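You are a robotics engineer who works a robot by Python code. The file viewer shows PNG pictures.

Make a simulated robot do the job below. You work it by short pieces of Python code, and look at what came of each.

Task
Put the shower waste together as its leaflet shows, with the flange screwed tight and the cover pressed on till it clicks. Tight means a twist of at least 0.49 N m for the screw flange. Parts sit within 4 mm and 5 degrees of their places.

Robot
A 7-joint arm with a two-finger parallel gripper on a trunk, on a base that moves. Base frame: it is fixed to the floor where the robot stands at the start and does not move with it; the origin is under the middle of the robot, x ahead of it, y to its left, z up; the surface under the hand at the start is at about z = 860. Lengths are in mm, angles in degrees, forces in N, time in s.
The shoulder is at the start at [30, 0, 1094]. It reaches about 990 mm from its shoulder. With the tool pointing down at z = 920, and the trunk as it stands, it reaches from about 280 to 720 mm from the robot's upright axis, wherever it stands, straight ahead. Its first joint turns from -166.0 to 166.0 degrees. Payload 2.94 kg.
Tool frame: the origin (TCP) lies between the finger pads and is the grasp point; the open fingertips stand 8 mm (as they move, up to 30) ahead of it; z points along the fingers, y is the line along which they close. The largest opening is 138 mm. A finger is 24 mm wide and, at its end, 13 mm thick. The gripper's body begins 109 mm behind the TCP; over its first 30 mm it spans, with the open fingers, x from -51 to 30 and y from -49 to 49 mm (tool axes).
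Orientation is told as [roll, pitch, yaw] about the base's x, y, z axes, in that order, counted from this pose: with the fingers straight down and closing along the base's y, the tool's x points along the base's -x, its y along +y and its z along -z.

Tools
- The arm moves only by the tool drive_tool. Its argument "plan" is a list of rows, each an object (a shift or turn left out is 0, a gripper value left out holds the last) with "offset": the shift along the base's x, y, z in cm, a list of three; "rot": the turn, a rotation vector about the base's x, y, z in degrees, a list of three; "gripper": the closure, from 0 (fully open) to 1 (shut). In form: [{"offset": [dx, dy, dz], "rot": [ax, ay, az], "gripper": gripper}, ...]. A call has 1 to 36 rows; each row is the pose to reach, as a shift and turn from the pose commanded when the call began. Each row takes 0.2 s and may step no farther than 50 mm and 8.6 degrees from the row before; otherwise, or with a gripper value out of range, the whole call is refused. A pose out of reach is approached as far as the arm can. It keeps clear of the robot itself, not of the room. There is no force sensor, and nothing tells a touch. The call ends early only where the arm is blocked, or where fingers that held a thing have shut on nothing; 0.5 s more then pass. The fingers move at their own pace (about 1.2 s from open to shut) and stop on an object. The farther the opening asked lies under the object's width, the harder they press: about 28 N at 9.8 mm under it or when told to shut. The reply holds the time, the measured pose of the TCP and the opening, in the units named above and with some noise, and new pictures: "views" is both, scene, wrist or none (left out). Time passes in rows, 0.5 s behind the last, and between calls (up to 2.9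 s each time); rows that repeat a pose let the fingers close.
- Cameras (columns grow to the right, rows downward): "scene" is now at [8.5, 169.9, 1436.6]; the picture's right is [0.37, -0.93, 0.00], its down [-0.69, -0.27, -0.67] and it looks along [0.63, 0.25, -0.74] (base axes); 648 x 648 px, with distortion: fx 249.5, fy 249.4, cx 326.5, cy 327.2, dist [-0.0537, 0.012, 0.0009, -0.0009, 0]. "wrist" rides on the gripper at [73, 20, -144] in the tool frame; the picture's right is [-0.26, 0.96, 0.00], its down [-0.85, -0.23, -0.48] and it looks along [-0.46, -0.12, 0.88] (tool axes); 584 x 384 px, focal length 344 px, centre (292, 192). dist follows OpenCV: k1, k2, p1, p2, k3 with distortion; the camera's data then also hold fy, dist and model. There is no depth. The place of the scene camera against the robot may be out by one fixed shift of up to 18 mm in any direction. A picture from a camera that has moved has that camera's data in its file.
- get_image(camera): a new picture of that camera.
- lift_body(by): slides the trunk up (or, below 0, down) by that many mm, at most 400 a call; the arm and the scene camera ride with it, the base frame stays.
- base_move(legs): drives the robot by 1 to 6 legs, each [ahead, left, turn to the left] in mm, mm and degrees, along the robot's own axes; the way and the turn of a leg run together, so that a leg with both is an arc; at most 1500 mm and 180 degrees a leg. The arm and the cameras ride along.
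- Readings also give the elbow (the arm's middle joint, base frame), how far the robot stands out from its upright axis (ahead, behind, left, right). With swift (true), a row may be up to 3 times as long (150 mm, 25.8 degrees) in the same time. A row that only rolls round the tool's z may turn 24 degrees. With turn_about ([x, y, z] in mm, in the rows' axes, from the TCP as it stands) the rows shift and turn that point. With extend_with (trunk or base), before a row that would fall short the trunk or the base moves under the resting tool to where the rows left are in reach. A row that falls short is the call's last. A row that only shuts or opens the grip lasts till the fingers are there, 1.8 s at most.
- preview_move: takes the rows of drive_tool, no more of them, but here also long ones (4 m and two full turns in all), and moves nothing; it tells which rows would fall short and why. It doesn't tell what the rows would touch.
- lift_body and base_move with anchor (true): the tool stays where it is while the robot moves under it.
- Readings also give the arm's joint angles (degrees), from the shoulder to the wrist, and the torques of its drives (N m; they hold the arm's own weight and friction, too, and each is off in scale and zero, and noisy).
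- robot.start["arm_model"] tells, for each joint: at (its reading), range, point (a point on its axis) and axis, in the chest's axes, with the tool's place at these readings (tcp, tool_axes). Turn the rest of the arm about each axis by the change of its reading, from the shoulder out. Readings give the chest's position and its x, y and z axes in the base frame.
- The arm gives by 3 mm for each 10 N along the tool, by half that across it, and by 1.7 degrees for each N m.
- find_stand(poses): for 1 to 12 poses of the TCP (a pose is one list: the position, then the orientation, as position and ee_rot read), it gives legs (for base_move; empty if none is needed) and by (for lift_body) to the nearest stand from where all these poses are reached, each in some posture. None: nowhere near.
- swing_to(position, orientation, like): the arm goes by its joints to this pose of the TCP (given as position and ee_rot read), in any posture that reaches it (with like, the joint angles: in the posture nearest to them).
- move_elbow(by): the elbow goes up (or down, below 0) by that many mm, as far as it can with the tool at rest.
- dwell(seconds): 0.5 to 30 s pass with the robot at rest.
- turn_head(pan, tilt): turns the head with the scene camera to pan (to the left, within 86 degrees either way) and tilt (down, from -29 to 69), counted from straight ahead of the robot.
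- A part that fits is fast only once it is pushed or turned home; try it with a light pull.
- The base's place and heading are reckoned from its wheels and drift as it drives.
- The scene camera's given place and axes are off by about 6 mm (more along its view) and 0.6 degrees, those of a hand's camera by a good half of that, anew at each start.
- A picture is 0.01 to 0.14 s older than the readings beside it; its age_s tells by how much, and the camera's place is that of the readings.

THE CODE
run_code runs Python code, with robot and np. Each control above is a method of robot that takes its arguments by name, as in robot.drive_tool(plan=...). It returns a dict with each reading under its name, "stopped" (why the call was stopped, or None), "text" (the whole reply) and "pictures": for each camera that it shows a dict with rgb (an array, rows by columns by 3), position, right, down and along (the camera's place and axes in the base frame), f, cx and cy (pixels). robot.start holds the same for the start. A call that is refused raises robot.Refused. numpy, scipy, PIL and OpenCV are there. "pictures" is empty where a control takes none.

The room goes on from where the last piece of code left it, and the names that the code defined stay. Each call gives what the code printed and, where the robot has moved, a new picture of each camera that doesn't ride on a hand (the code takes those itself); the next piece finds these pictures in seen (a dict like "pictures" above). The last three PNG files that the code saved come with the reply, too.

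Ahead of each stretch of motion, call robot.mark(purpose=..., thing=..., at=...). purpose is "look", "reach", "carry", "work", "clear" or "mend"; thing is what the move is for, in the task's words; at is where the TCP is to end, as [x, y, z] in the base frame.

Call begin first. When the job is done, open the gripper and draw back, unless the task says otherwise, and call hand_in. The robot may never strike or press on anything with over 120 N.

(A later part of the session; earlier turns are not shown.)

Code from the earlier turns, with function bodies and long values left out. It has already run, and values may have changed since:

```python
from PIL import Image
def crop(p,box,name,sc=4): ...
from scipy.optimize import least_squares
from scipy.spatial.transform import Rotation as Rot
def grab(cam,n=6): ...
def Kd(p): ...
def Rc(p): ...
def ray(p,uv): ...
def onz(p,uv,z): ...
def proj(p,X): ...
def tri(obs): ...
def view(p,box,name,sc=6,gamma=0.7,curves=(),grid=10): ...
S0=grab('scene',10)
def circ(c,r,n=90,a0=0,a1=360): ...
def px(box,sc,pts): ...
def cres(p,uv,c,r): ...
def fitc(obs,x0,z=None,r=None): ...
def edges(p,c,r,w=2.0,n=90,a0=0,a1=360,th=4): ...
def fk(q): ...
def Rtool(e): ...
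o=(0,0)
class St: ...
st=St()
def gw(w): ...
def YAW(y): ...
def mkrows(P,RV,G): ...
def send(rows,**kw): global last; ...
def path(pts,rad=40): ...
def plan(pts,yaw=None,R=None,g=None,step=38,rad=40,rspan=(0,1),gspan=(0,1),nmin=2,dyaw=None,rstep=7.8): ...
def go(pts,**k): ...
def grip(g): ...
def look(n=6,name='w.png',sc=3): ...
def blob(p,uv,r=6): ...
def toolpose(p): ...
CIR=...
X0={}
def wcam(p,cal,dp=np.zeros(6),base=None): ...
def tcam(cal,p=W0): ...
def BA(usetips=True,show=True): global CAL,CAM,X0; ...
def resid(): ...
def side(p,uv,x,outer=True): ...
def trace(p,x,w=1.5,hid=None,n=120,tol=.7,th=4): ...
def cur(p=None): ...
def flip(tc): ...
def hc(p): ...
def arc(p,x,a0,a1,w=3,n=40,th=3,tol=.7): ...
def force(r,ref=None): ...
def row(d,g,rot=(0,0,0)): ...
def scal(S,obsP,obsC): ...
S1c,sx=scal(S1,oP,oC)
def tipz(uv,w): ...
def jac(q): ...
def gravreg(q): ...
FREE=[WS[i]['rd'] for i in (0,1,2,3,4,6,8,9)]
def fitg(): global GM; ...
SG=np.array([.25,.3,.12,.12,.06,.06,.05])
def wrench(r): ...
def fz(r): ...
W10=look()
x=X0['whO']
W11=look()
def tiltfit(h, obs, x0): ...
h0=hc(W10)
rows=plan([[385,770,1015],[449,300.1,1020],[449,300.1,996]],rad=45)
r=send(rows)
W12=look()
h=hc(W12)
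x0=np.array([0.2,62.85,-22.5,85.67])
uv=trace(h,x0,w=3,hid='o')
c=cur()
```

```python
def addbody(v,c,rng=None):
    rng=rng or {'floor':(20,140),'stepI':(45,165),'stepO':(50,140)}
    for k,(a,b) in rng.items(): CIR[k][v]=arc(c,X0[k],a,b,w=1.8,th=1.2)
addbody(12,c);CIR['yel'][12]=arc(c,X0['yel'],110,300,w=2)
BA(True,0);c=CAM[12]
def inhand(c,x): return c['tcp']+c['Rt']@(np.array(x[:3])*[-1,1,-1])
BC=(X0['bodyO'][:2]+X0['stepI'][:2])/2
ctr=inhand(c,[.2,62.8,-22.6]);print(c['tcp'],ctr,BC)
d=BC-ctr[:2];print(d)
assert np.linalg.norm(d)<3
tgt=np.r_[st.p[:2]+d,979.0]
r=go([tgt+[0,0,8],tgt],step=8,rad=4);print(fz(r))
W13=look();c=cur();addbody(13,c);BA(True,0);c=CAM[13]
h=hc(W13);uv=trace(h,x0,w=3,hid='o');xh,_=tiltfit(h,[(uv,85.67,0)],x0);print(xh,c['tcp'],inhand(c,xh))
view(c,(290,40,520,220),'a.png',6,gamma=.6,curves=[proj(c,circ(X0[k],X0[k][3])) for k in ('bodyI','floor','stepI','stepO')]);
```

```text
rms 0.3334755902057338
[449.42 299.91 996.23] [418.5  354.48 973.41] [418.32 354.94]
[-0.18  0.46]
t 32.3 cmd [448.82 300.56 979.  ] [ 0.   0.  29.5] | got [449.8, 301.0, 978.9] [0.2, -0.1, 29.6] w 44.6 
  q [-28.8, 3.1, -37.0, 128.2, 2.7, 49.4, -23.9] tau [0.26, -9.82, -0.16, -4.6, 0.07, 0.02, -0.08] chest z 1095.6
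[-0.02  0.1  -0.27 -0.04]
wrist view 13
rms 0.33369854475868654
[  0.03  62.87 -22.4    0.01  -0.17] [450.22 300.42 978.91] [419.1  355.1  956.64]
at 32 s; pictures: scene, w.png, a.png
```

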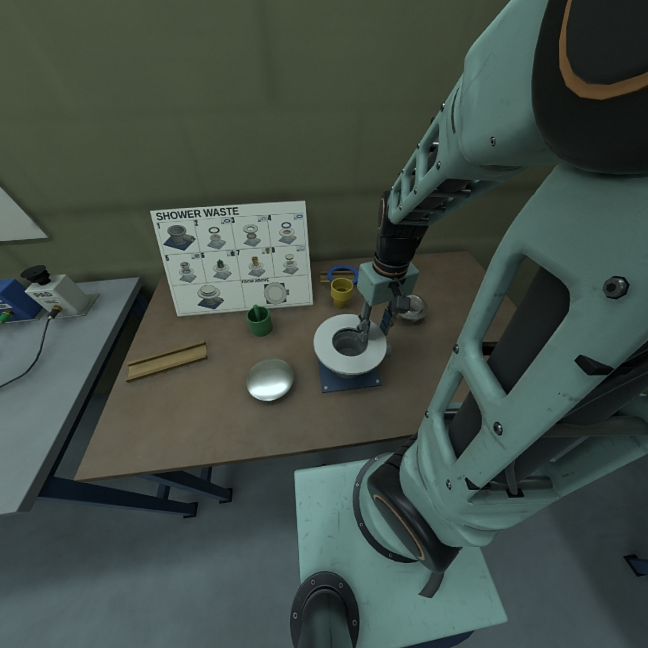

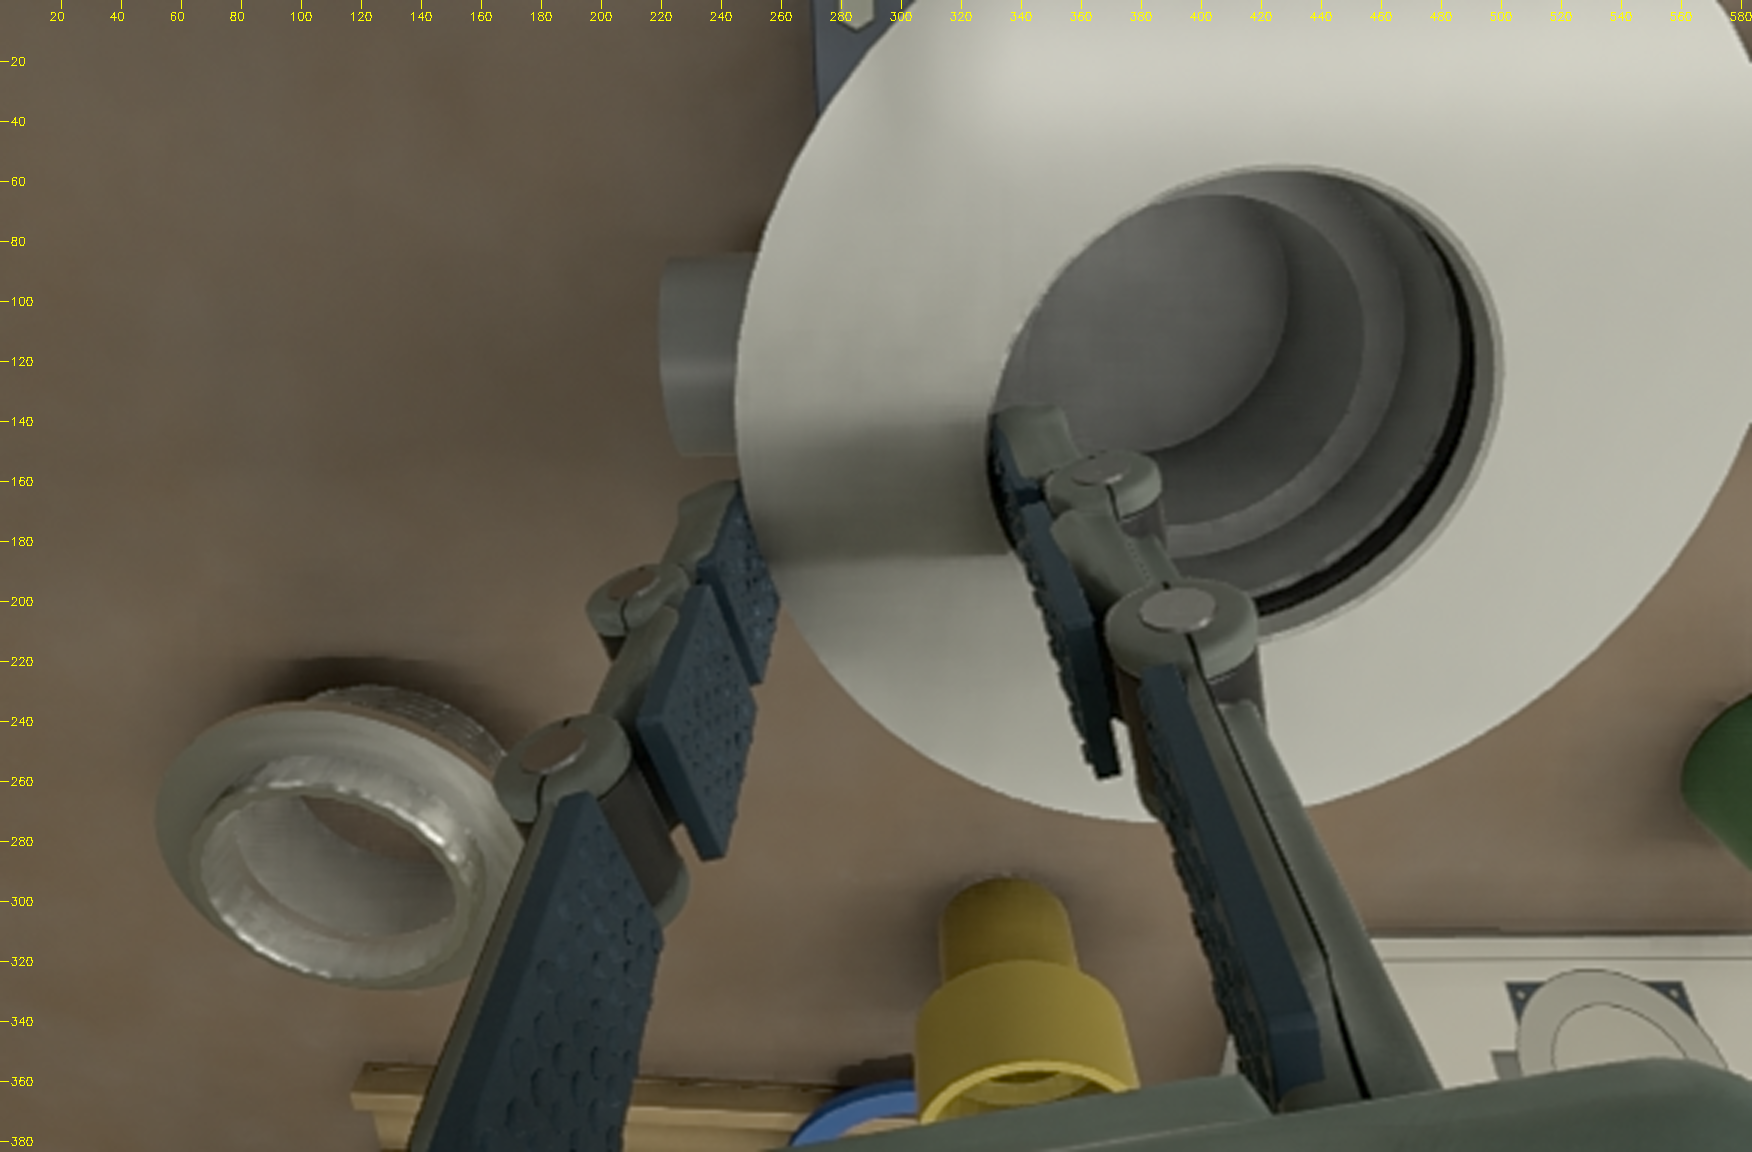

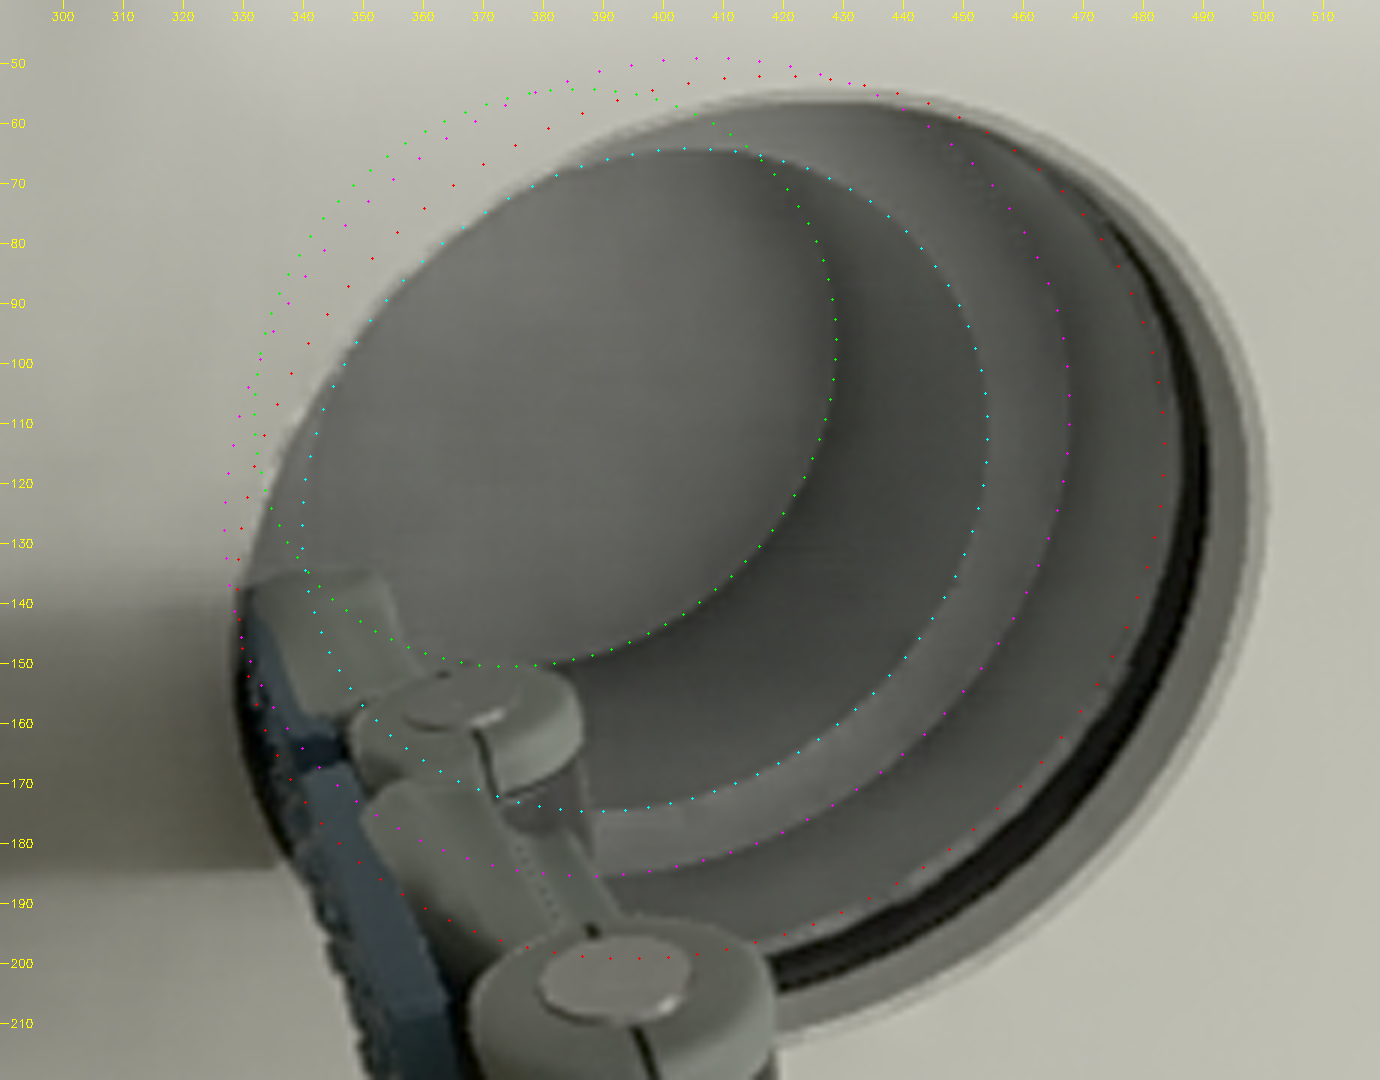

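```python
print('leaflet',onz(CAM[2],px(o,3,[(1128,570),(1203,894)]),860),tri([(S1c,(305.3,200.5)),(S0,(312.7,197.7))]))
robot.mark(purpose='clear',thing='white tray ring',at=[449,301,1020])
send([row((0,0,0),gw(50)),row((0,0,0),gw(60)),row((0,0,8),gw(62)),row((0,0,24),gw(62)),row((0,0,38),gw(62)),row((0,0,44),gw(62))])
W14=look(name='a.png',sc=2);c=cur()
uv=trace(c,np.array([419,355,956.3,85.67]),w=3,hid='o');print(len(uv),fitc([(c,uv)],[418,355,956,85],r=85.67))
robot.mark(purpose='reach',thing='blue seal ring',at=[760.5,398.3,892])
rows=plan([[745,393,1010],[760,398.3,915]],yaw=10.2,g=gw(122),gspan=(0.05,.7),rspan=(0,.8),rad=60)
print(len(rows),robot.preview_move(plan=rows)['text'])
r=send(rows);print(fz(r));W15=look();c=cur()
CIR['bluO'][15]=trace(c,X0['bluO'],w=4,hid='o');BA(True,0);print(X0['bluO'],CAM[15]['tcp'])
```

```text
leaflet [[618.71 480.72 860.  ]
 [804.07 530.13 860.  ]] (array([ 753.35,  512.15, 1134.42]), [np.float64(6.535888201147504), np.float64(6.5358882011475155)])
t 34.2 cmd [ 448.82  300.56 1023.  ] [ 0.   0.  29.5] | got [448.6, 298.8, 1023.4] [0.0, -0.3, 29.6] w 62.7 
  q [-29.2, -2.2, -36.0, 124.6, -1.4, 56.9, -19.9] tau [-0.52, -7.69, 0.91, -5.28, 0.16, 0.12, 0.03] chest z 1095.5
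wrist view 14
84 (array([418.35, 354.74, 955.26,  85.67]), np.float64(0.10006976714759588))
14 every row is in reach
t 37.4 cmd [760.  398.3 915. ] [ 0.   0.  10.2] | got [760.2, 398.7, 913.3] [0.0, -0.1, 10.1] w 121.8 
  q [-11.2, 59.7, -33.1, 52.6, 29.4, 74.4, -10.0] tau [0.03, -28.25, -3.15, -4.96, 0.0, -0.07, -0.05] chest z 1095.1
[-0.5   0.29  0.41 -0.05]
wrist view 15
rms 0.33140563942531476
[760.67 398.29 877.59  55.04] [760.05 398.8  914.62]
at 37 s; pictures: scene, a.png, w.png
```

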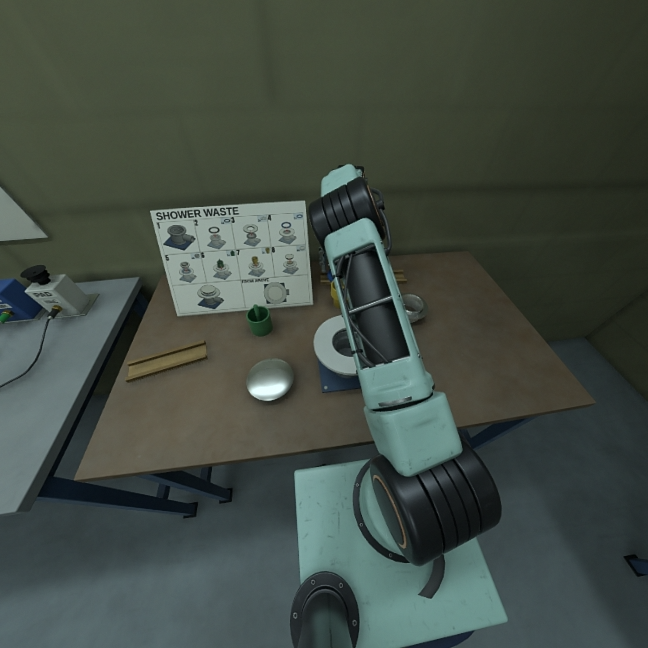

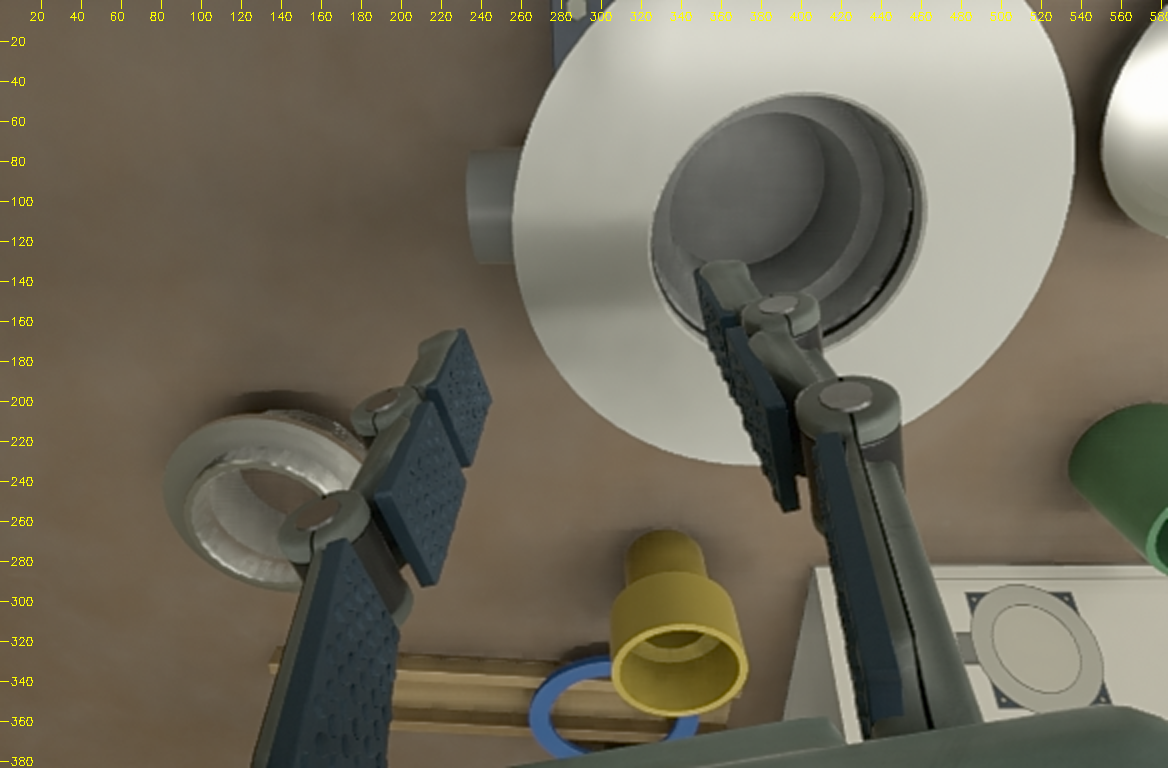

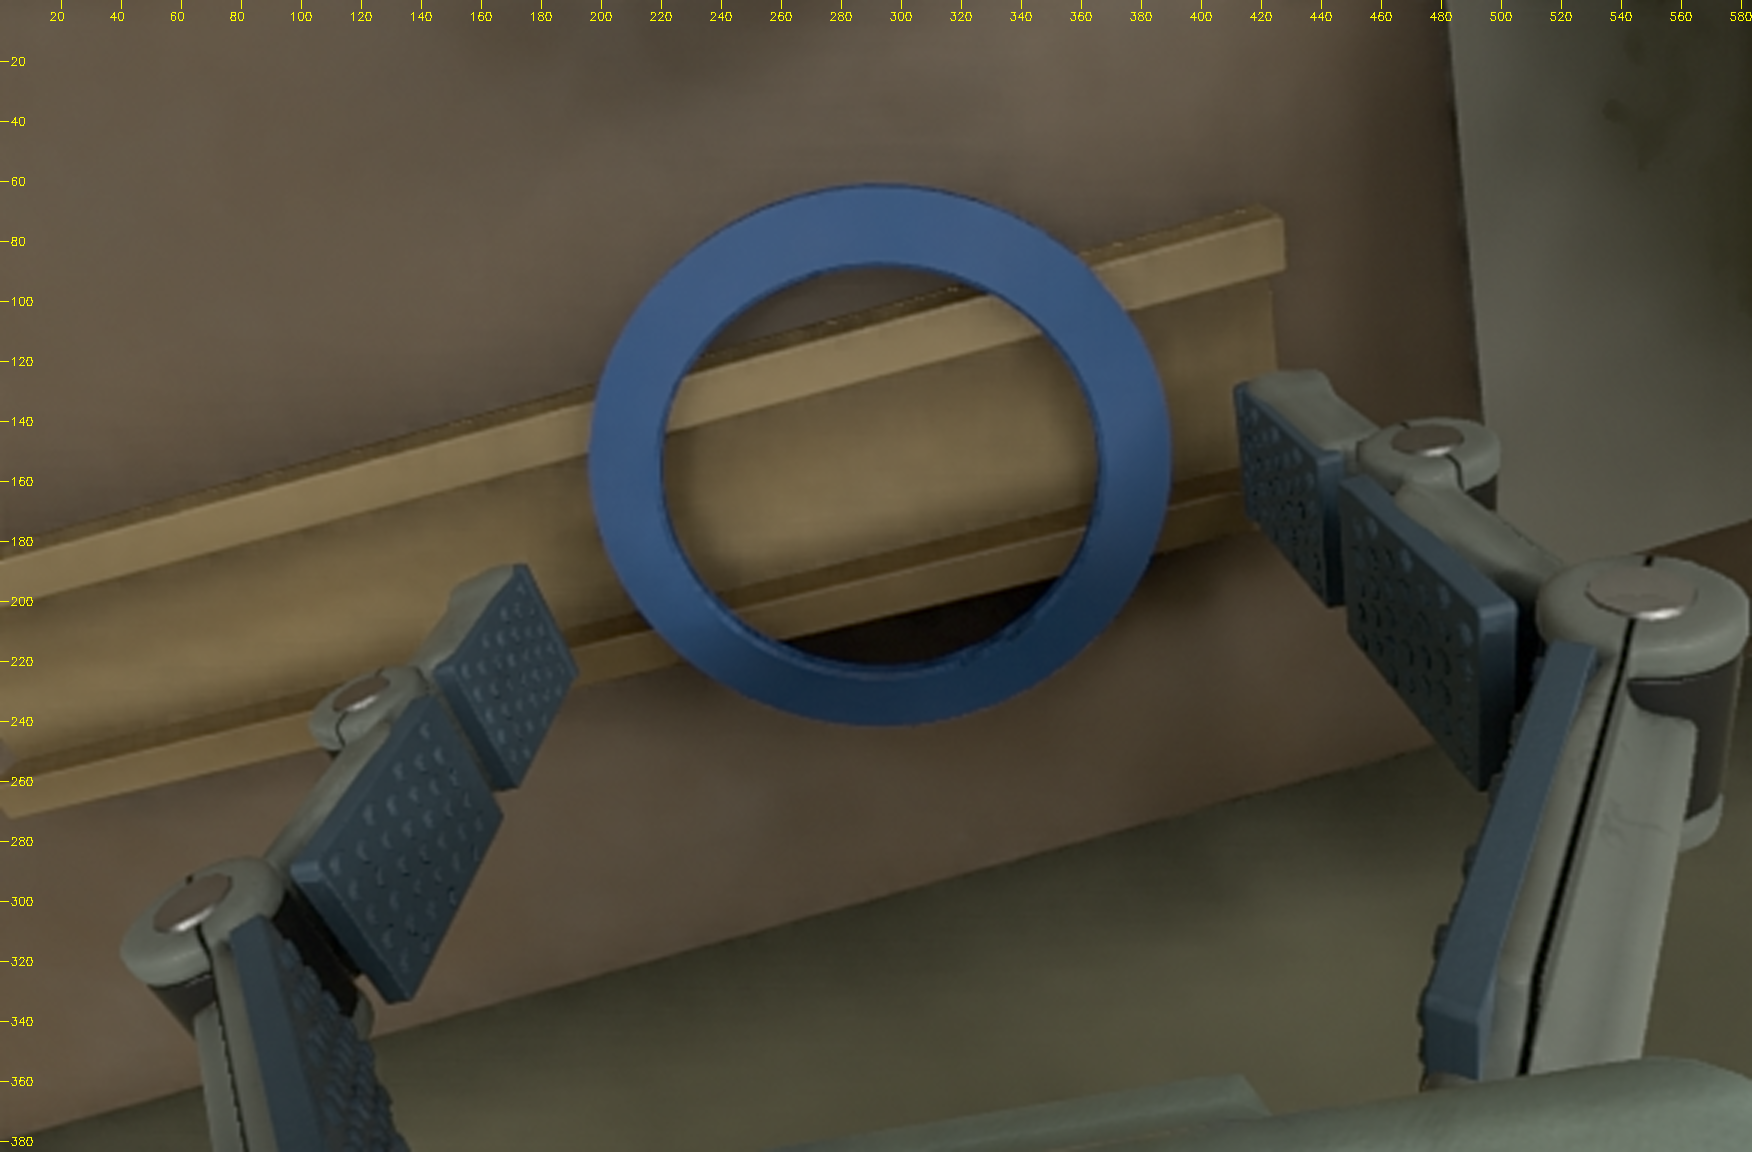

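```python
FREE+= [W14['rd'],W15['rd']];fitg()
tgt=np.array([760.6,397.9,892.3]);rows=plan([tgt],step=12)
d=tgt-st.p;rows+=[row(d,gw(104.5))]
r=send(rows);print(fz(r));W16=look()
h=hc(W16);xb=np.array([0,0,-14.5,55.04]);uv=trace(h,xb,w=4,hid='o');print(len(uv),tiltfit(h,[(uv,55.04,0)],xb))
```

```text
[ 50.54  50.56 -32.75 -16.9   -0.16  -2.65   0.17   0.49   0.03  -0.02   0.01] [0.26 0.33 0.2  0.21 0.06 0.06 0.04]
t 39.1 cmd [760.6 397.9 892.3] [ 0.   0.  10.2] | got [761.3, 396.5, 891.8] [0.1, -0.1, 10.1] w 110.1 
  q [-10.9, 61.2, -32.4, 53.4, 29.6, 72.1, -10.3] tau [0.08, -28.72, -3.29, -4.63, -0.07, -0.02, -0.03] chest z 1095.1
[-0.06  0.45  0.5  -0.03]
wrist view 16
90 (array([ -0.3 ,  -0.21, -14.07,  -0.29,   0.15]), np.float64(0.13162012398140377))
at 39 s; pictures: scene, w.png
```

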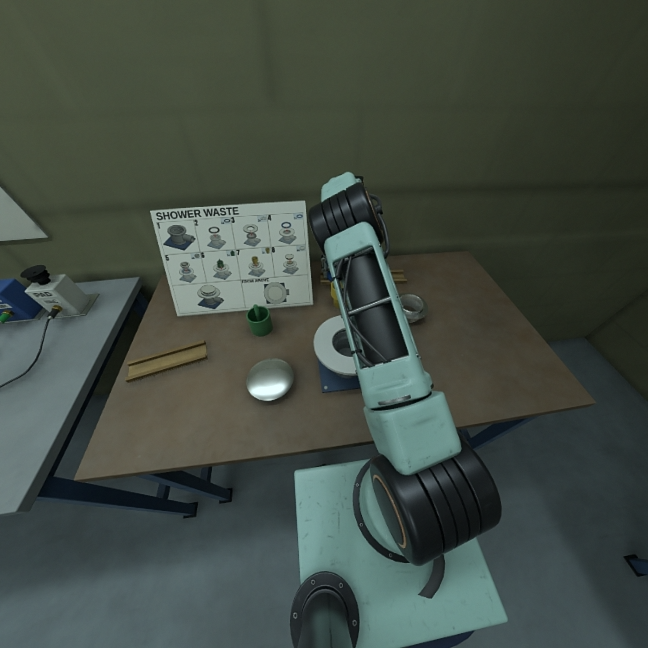

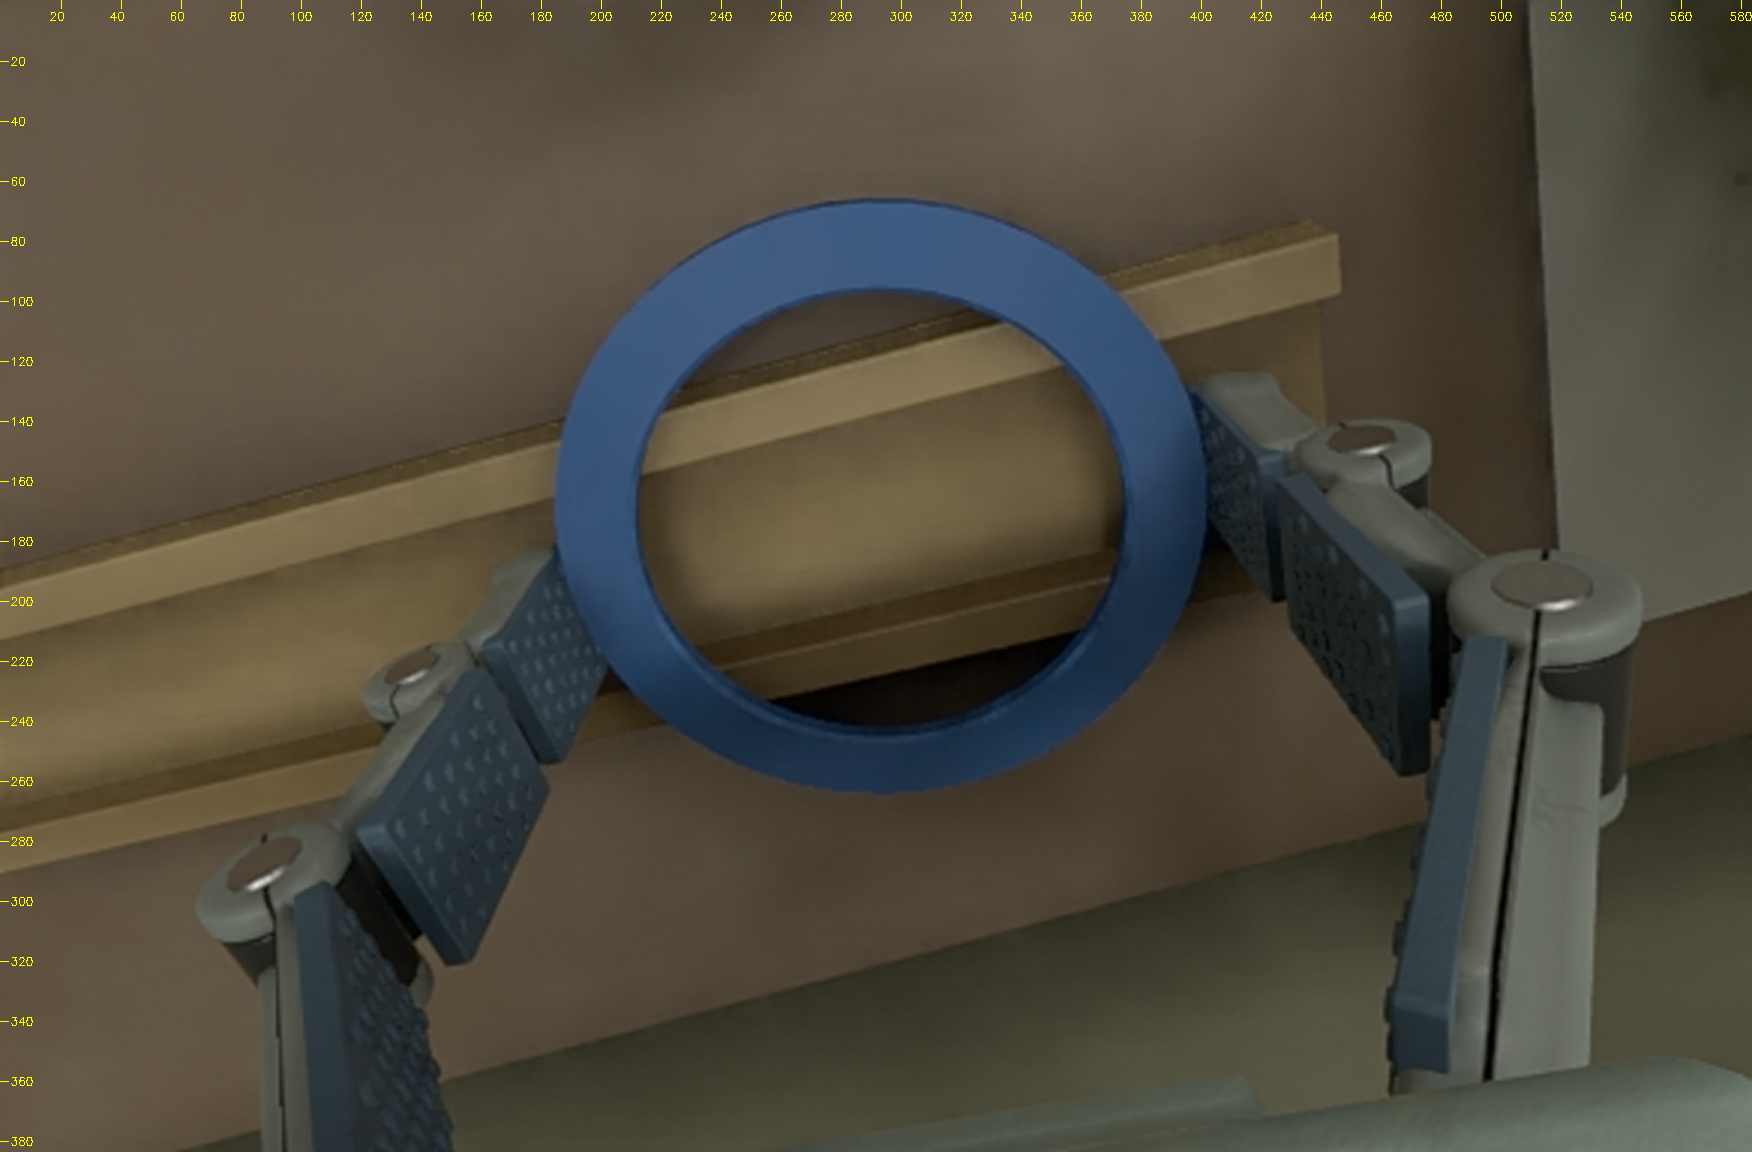

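```python
robot.mark(purpose='carry',thing='blue seal ring',at=[418.5,355,976])
rows=plan([[757,397,1015],[418.7,355.3,1022],[418.7,355.3,994]],rad=45)
print(len(rows),robot.preview_move(plan=rows)['text'])
r=send(rows);print(fz(r));W17=look()
h=hc(W17);uv=trace(h,xb,w=4,hid='o');xh,e=tiltfit(h,[(uv,55.04,0)],xb);print(len(uv),xh,e)
c=cur();addbody(17,c,{'floor':(-50,70),'stepI':(-90,110),'stepO':(-70,90)})
CIR['whP']={14:trace(cur(W14),np.array([418.4,354.8,955.3,85.67]),w=2,hid='o'),17:trace(c,np.array([418.4,354.8,955.3,85.67]),w=3,hid='o')}
addbody(14,cur(W14))
BA(True,0);c=CAM[17];print(X0['whP'],X0['stepI'],c['tcp'],inhand(c,xh))
```

```text
16 every row is in reach
t 42.7 cmd [418.7 355.3 994. ] [ 0.   0.  10.2] | got [422.5, 356.5, 994.1] [0.0, -0.1, 10.1] w 110.1 
  q [-46.0, -1.9, -42.0, 129.4, -1.7, 52.0, 10.6] tau [0.03, -8.17, 0.4, -4.9, 0.05, -0.08, 0.01] chest z 1095.0
[-0.1  -0.09 -0.32 -0.  ]
wrist view 17
85 [ -0.2   -0.21 -14.43  -0.36   0.14] 0.09472120015964097
rms 0.3248945137825546
[418.54 354.41 956.21  85.11] [418.23 355.11 924.    33.4 ] [420.91 355.28 994.79] [420.76 355.04 980.36]
at 43 s; pictures: scene, w.png
```

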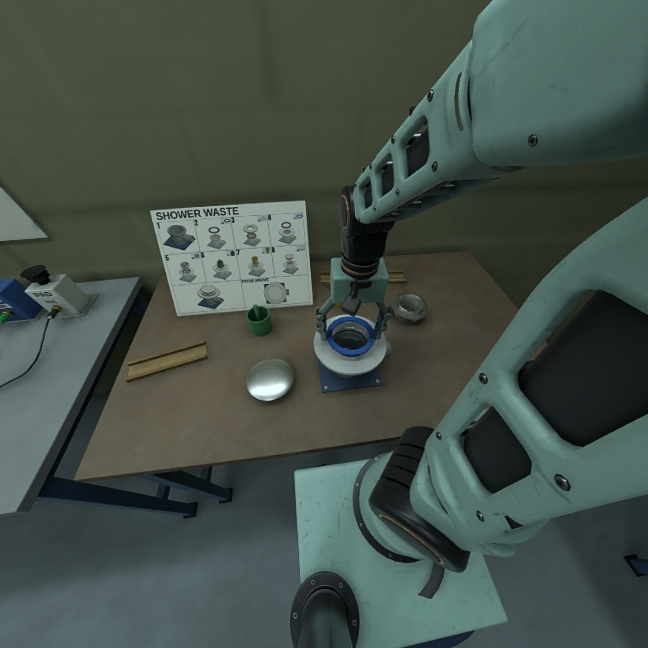

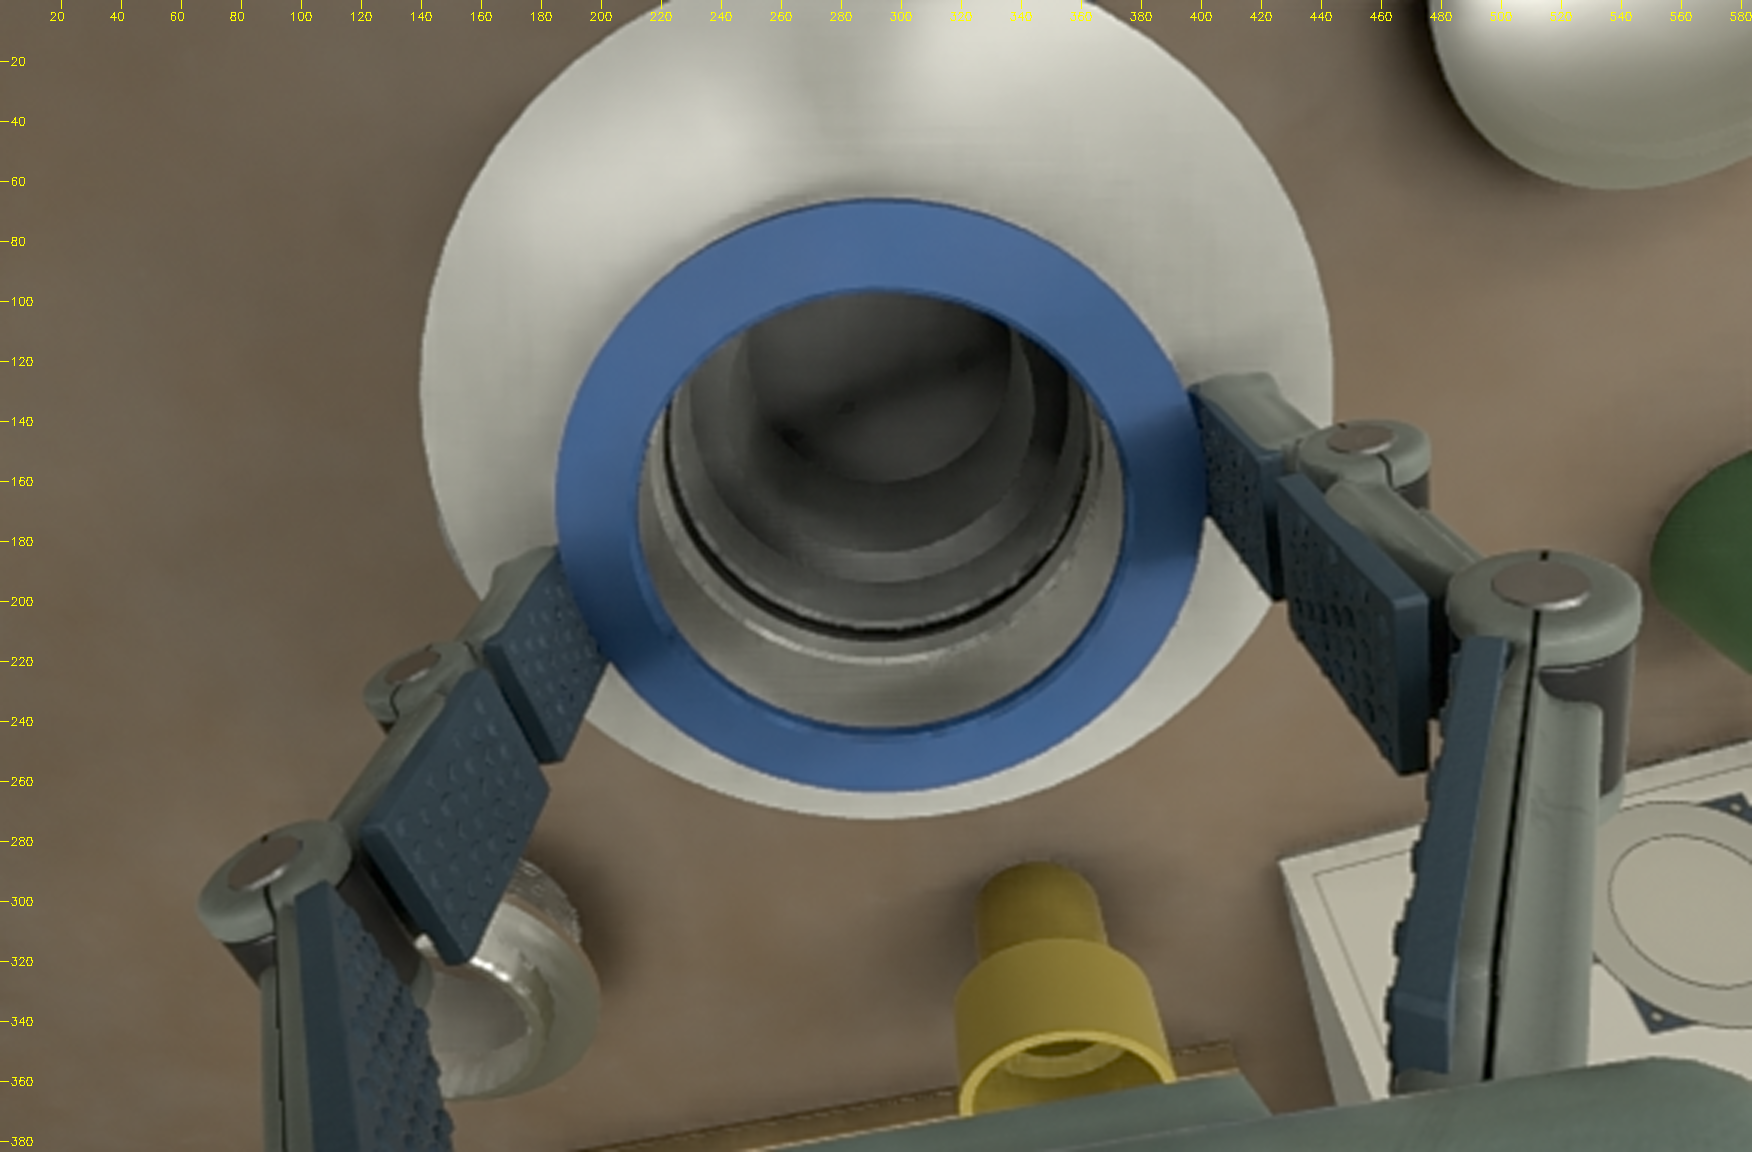

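```python
def bodyloc(p,rng=None,extra=()):
    # body axis in the hand frame, from the inner step, floor and the white ring
    c=cur(p);obs=[(X0['whP'],trace(c,X0['whP'],w=5,hid='o'))]
    def solve(obs):
        f=lambda d:np.concatenate([cres(wcam(p,CAL,np.r_[d,0,0,0]),uv,X[:3],X[3])/max(1,np.sqrt(len(uv)/30)) for X,uv in obs])
        return least_squares(f,np.zeros(3),loss='soft_l1',f_scale=.3)
    s=solve(obs);c=wcam(p,CAL,np.r_[s.x,0,0,0])
    obs=[(X0['whP'],trace(c,X0['whP'],w=1.5,hid='o'))]
    if rng:
        for k,(a,b) in rng.items(): obs.append((X0[k],arc(c,X0[k],a,b,w=1.8,th=1.2)))
    s=solve(obs);c=wcam(p,CAL,np.r_[s.x,0,0,0]);print('bodyloc',s.x,np.median(np.abs(s.fun)),'tcp',c['tcp']);return c
RN={'floor':(-50,70),'stepI':(-90,110),'stepO':(-70,90)}
r=go([[416.8,355.1,986],[416.8,355.1,977.5]],step=8,rad=4);print(fz(r),r['robot x, y, heading'],r['chest position'])
W18=look();c=bodyloc(W18,RN)
h=hc(W18);uv=trace(h,xb,w=4,hid='o');xh,e=tiltfit(h,[(uv,55.04,0)],xb);print(len(uv),xh,e,inhand(c,xh))
```

```text
t 43.8 cmd [416.8 355.1 977.5] [ 0.   0.  10.2] | got [418.0, 354.9, 978.7] [0.0, -0.1, 10.1] w 110.1 
  q [-45.6, -0.2, -42.1, 131.3, -0.2, 48.9, 9.3] tau [0.2, -7.62, 0.12, -4.39, 0.09, 0.11, -0.03] chest z 1095.0
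[0.34 0.19 0.27 0.  ] [84.2, 241.3, 16.0] [86.9, 241.8, 1095.0]
wrist view 18
bodyloc [-0.39  0.48  0.18] 0.09085719890678165 tcp [417.53 355.2  978.21]
88 [ -0.17  -0.21 -14.4   -0.37   0.24] 0.09562604121488617 [417.41 354.95 963.8 ]
at 44 s; pictures: scene, w.png
```

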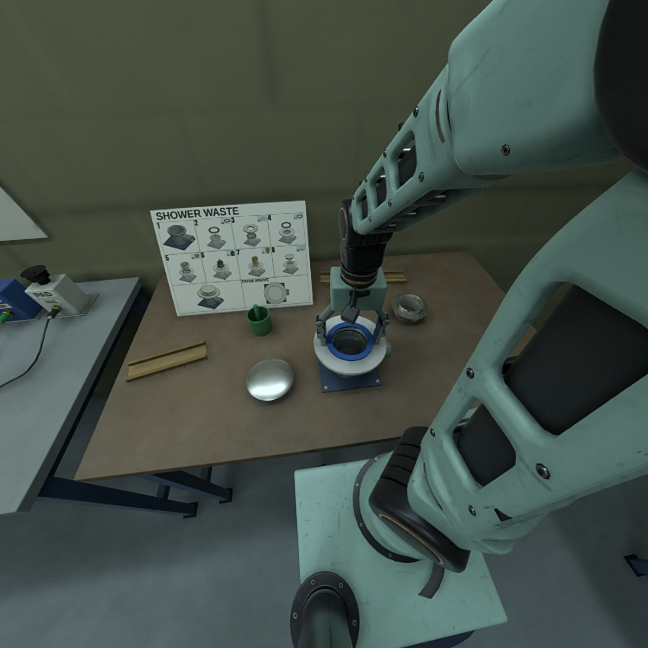

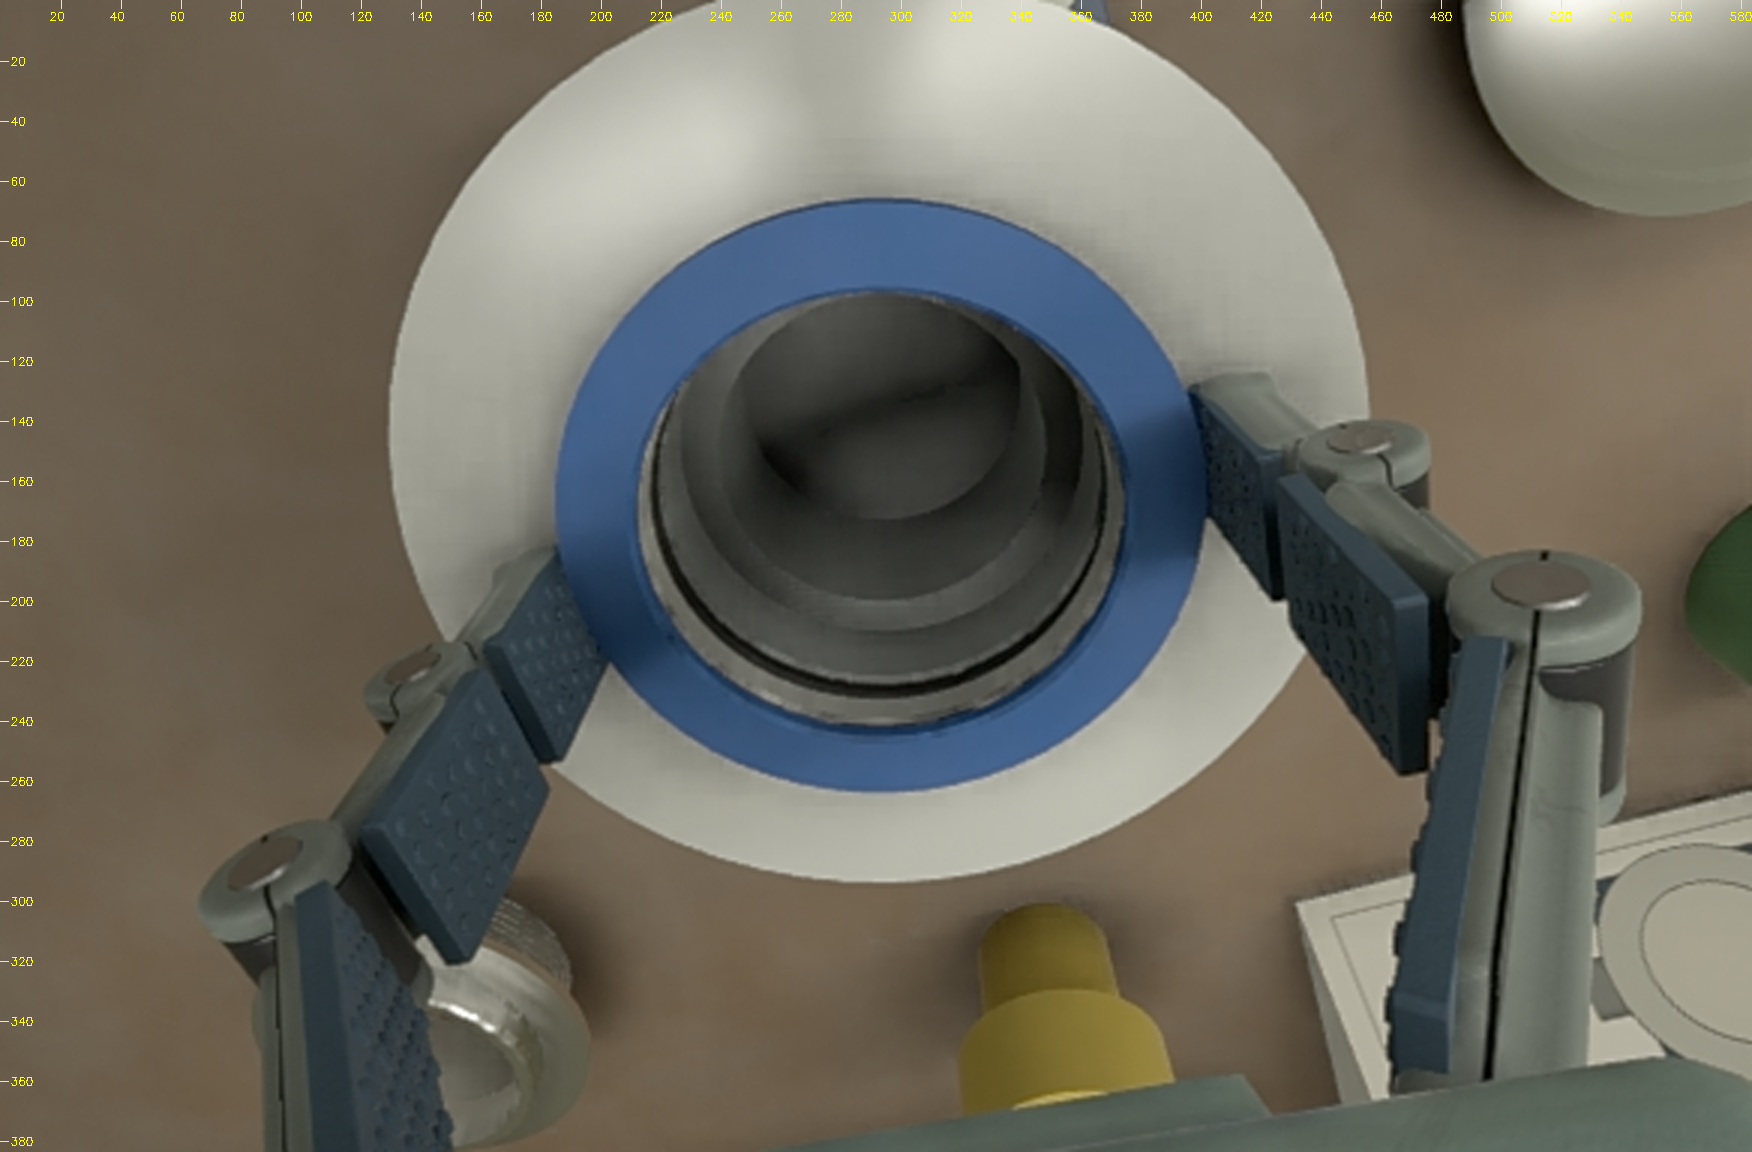

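```python
g0=st.g
r=send([row((.9,-.1,-.8),g0),row((.9,-.1,-2),g0)]);print(fz(r))
robot.mark(purpose='clear',thing='blue seal ring',at=[418,355,1020])
send([row((0,0,0),gw(114)),row((0,0,0),gw(122)),row((0,0,8),gw(124)),row((0,0,24),gw(124)),row((0,0,39),gw(124)),row((0,0,45),gw(124))])
W19=look();c=bodyloc(W19,RN)
x=np.array([418.3,355,961.3,55.04]);uv=trace(c,x,w=3,hid='o');print(len(uv),fitc([(c,uv)],x,r=55.04))
a=view(CAM[12],(55,205,190,325),None,6,gamma=.7);b=view(CAM[13],(45,215,180,335),None,6,gamma=.7);Image.fromarray(np.hstack([a,b])).save('c.png')
```

```text
t 44.2 cmd [417.7 355.  975.5] [ 0.   0.  10.2] | got [418.0, 354.9, 978.7] [0.0, 0.0, 10.1] w 110.1 
  q [-45.5, -0.1, -42.1, 131.2, 0.0, 48.9, 9.1] tau [1.19, -5.38, -0.95, -3.98, -0.61, -0.71, -0.08] chest z 1096.0
[-3.77  2.28  7.25 -0.03]
t 46.2 cmd [ 417.7  355.  1020.5] [ 0.   0.  10.2] | got [419.4, 356.1, 1021.0] [0.0, 0.0, 10.1] w 124.5 
  q [-45.5, -5.4, -40.1, 127.3, -4.1, 56.9, 13.5] tau [-0.35, -6.16, 0.63, -5.13, 0.13, 0.05, -0.03] chest z 1095.9
wrist view 19
bodyloc [-0.31 -0.53  0.22] 0.08467508010305558 tcp [ 418.16  354.99 1020.44]
92 (array([417.75, 355.37, 960.74,  55.04]), np.float64(0.08293066904023744))
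at 46 s; pictures: scene, w.png, c.png
```

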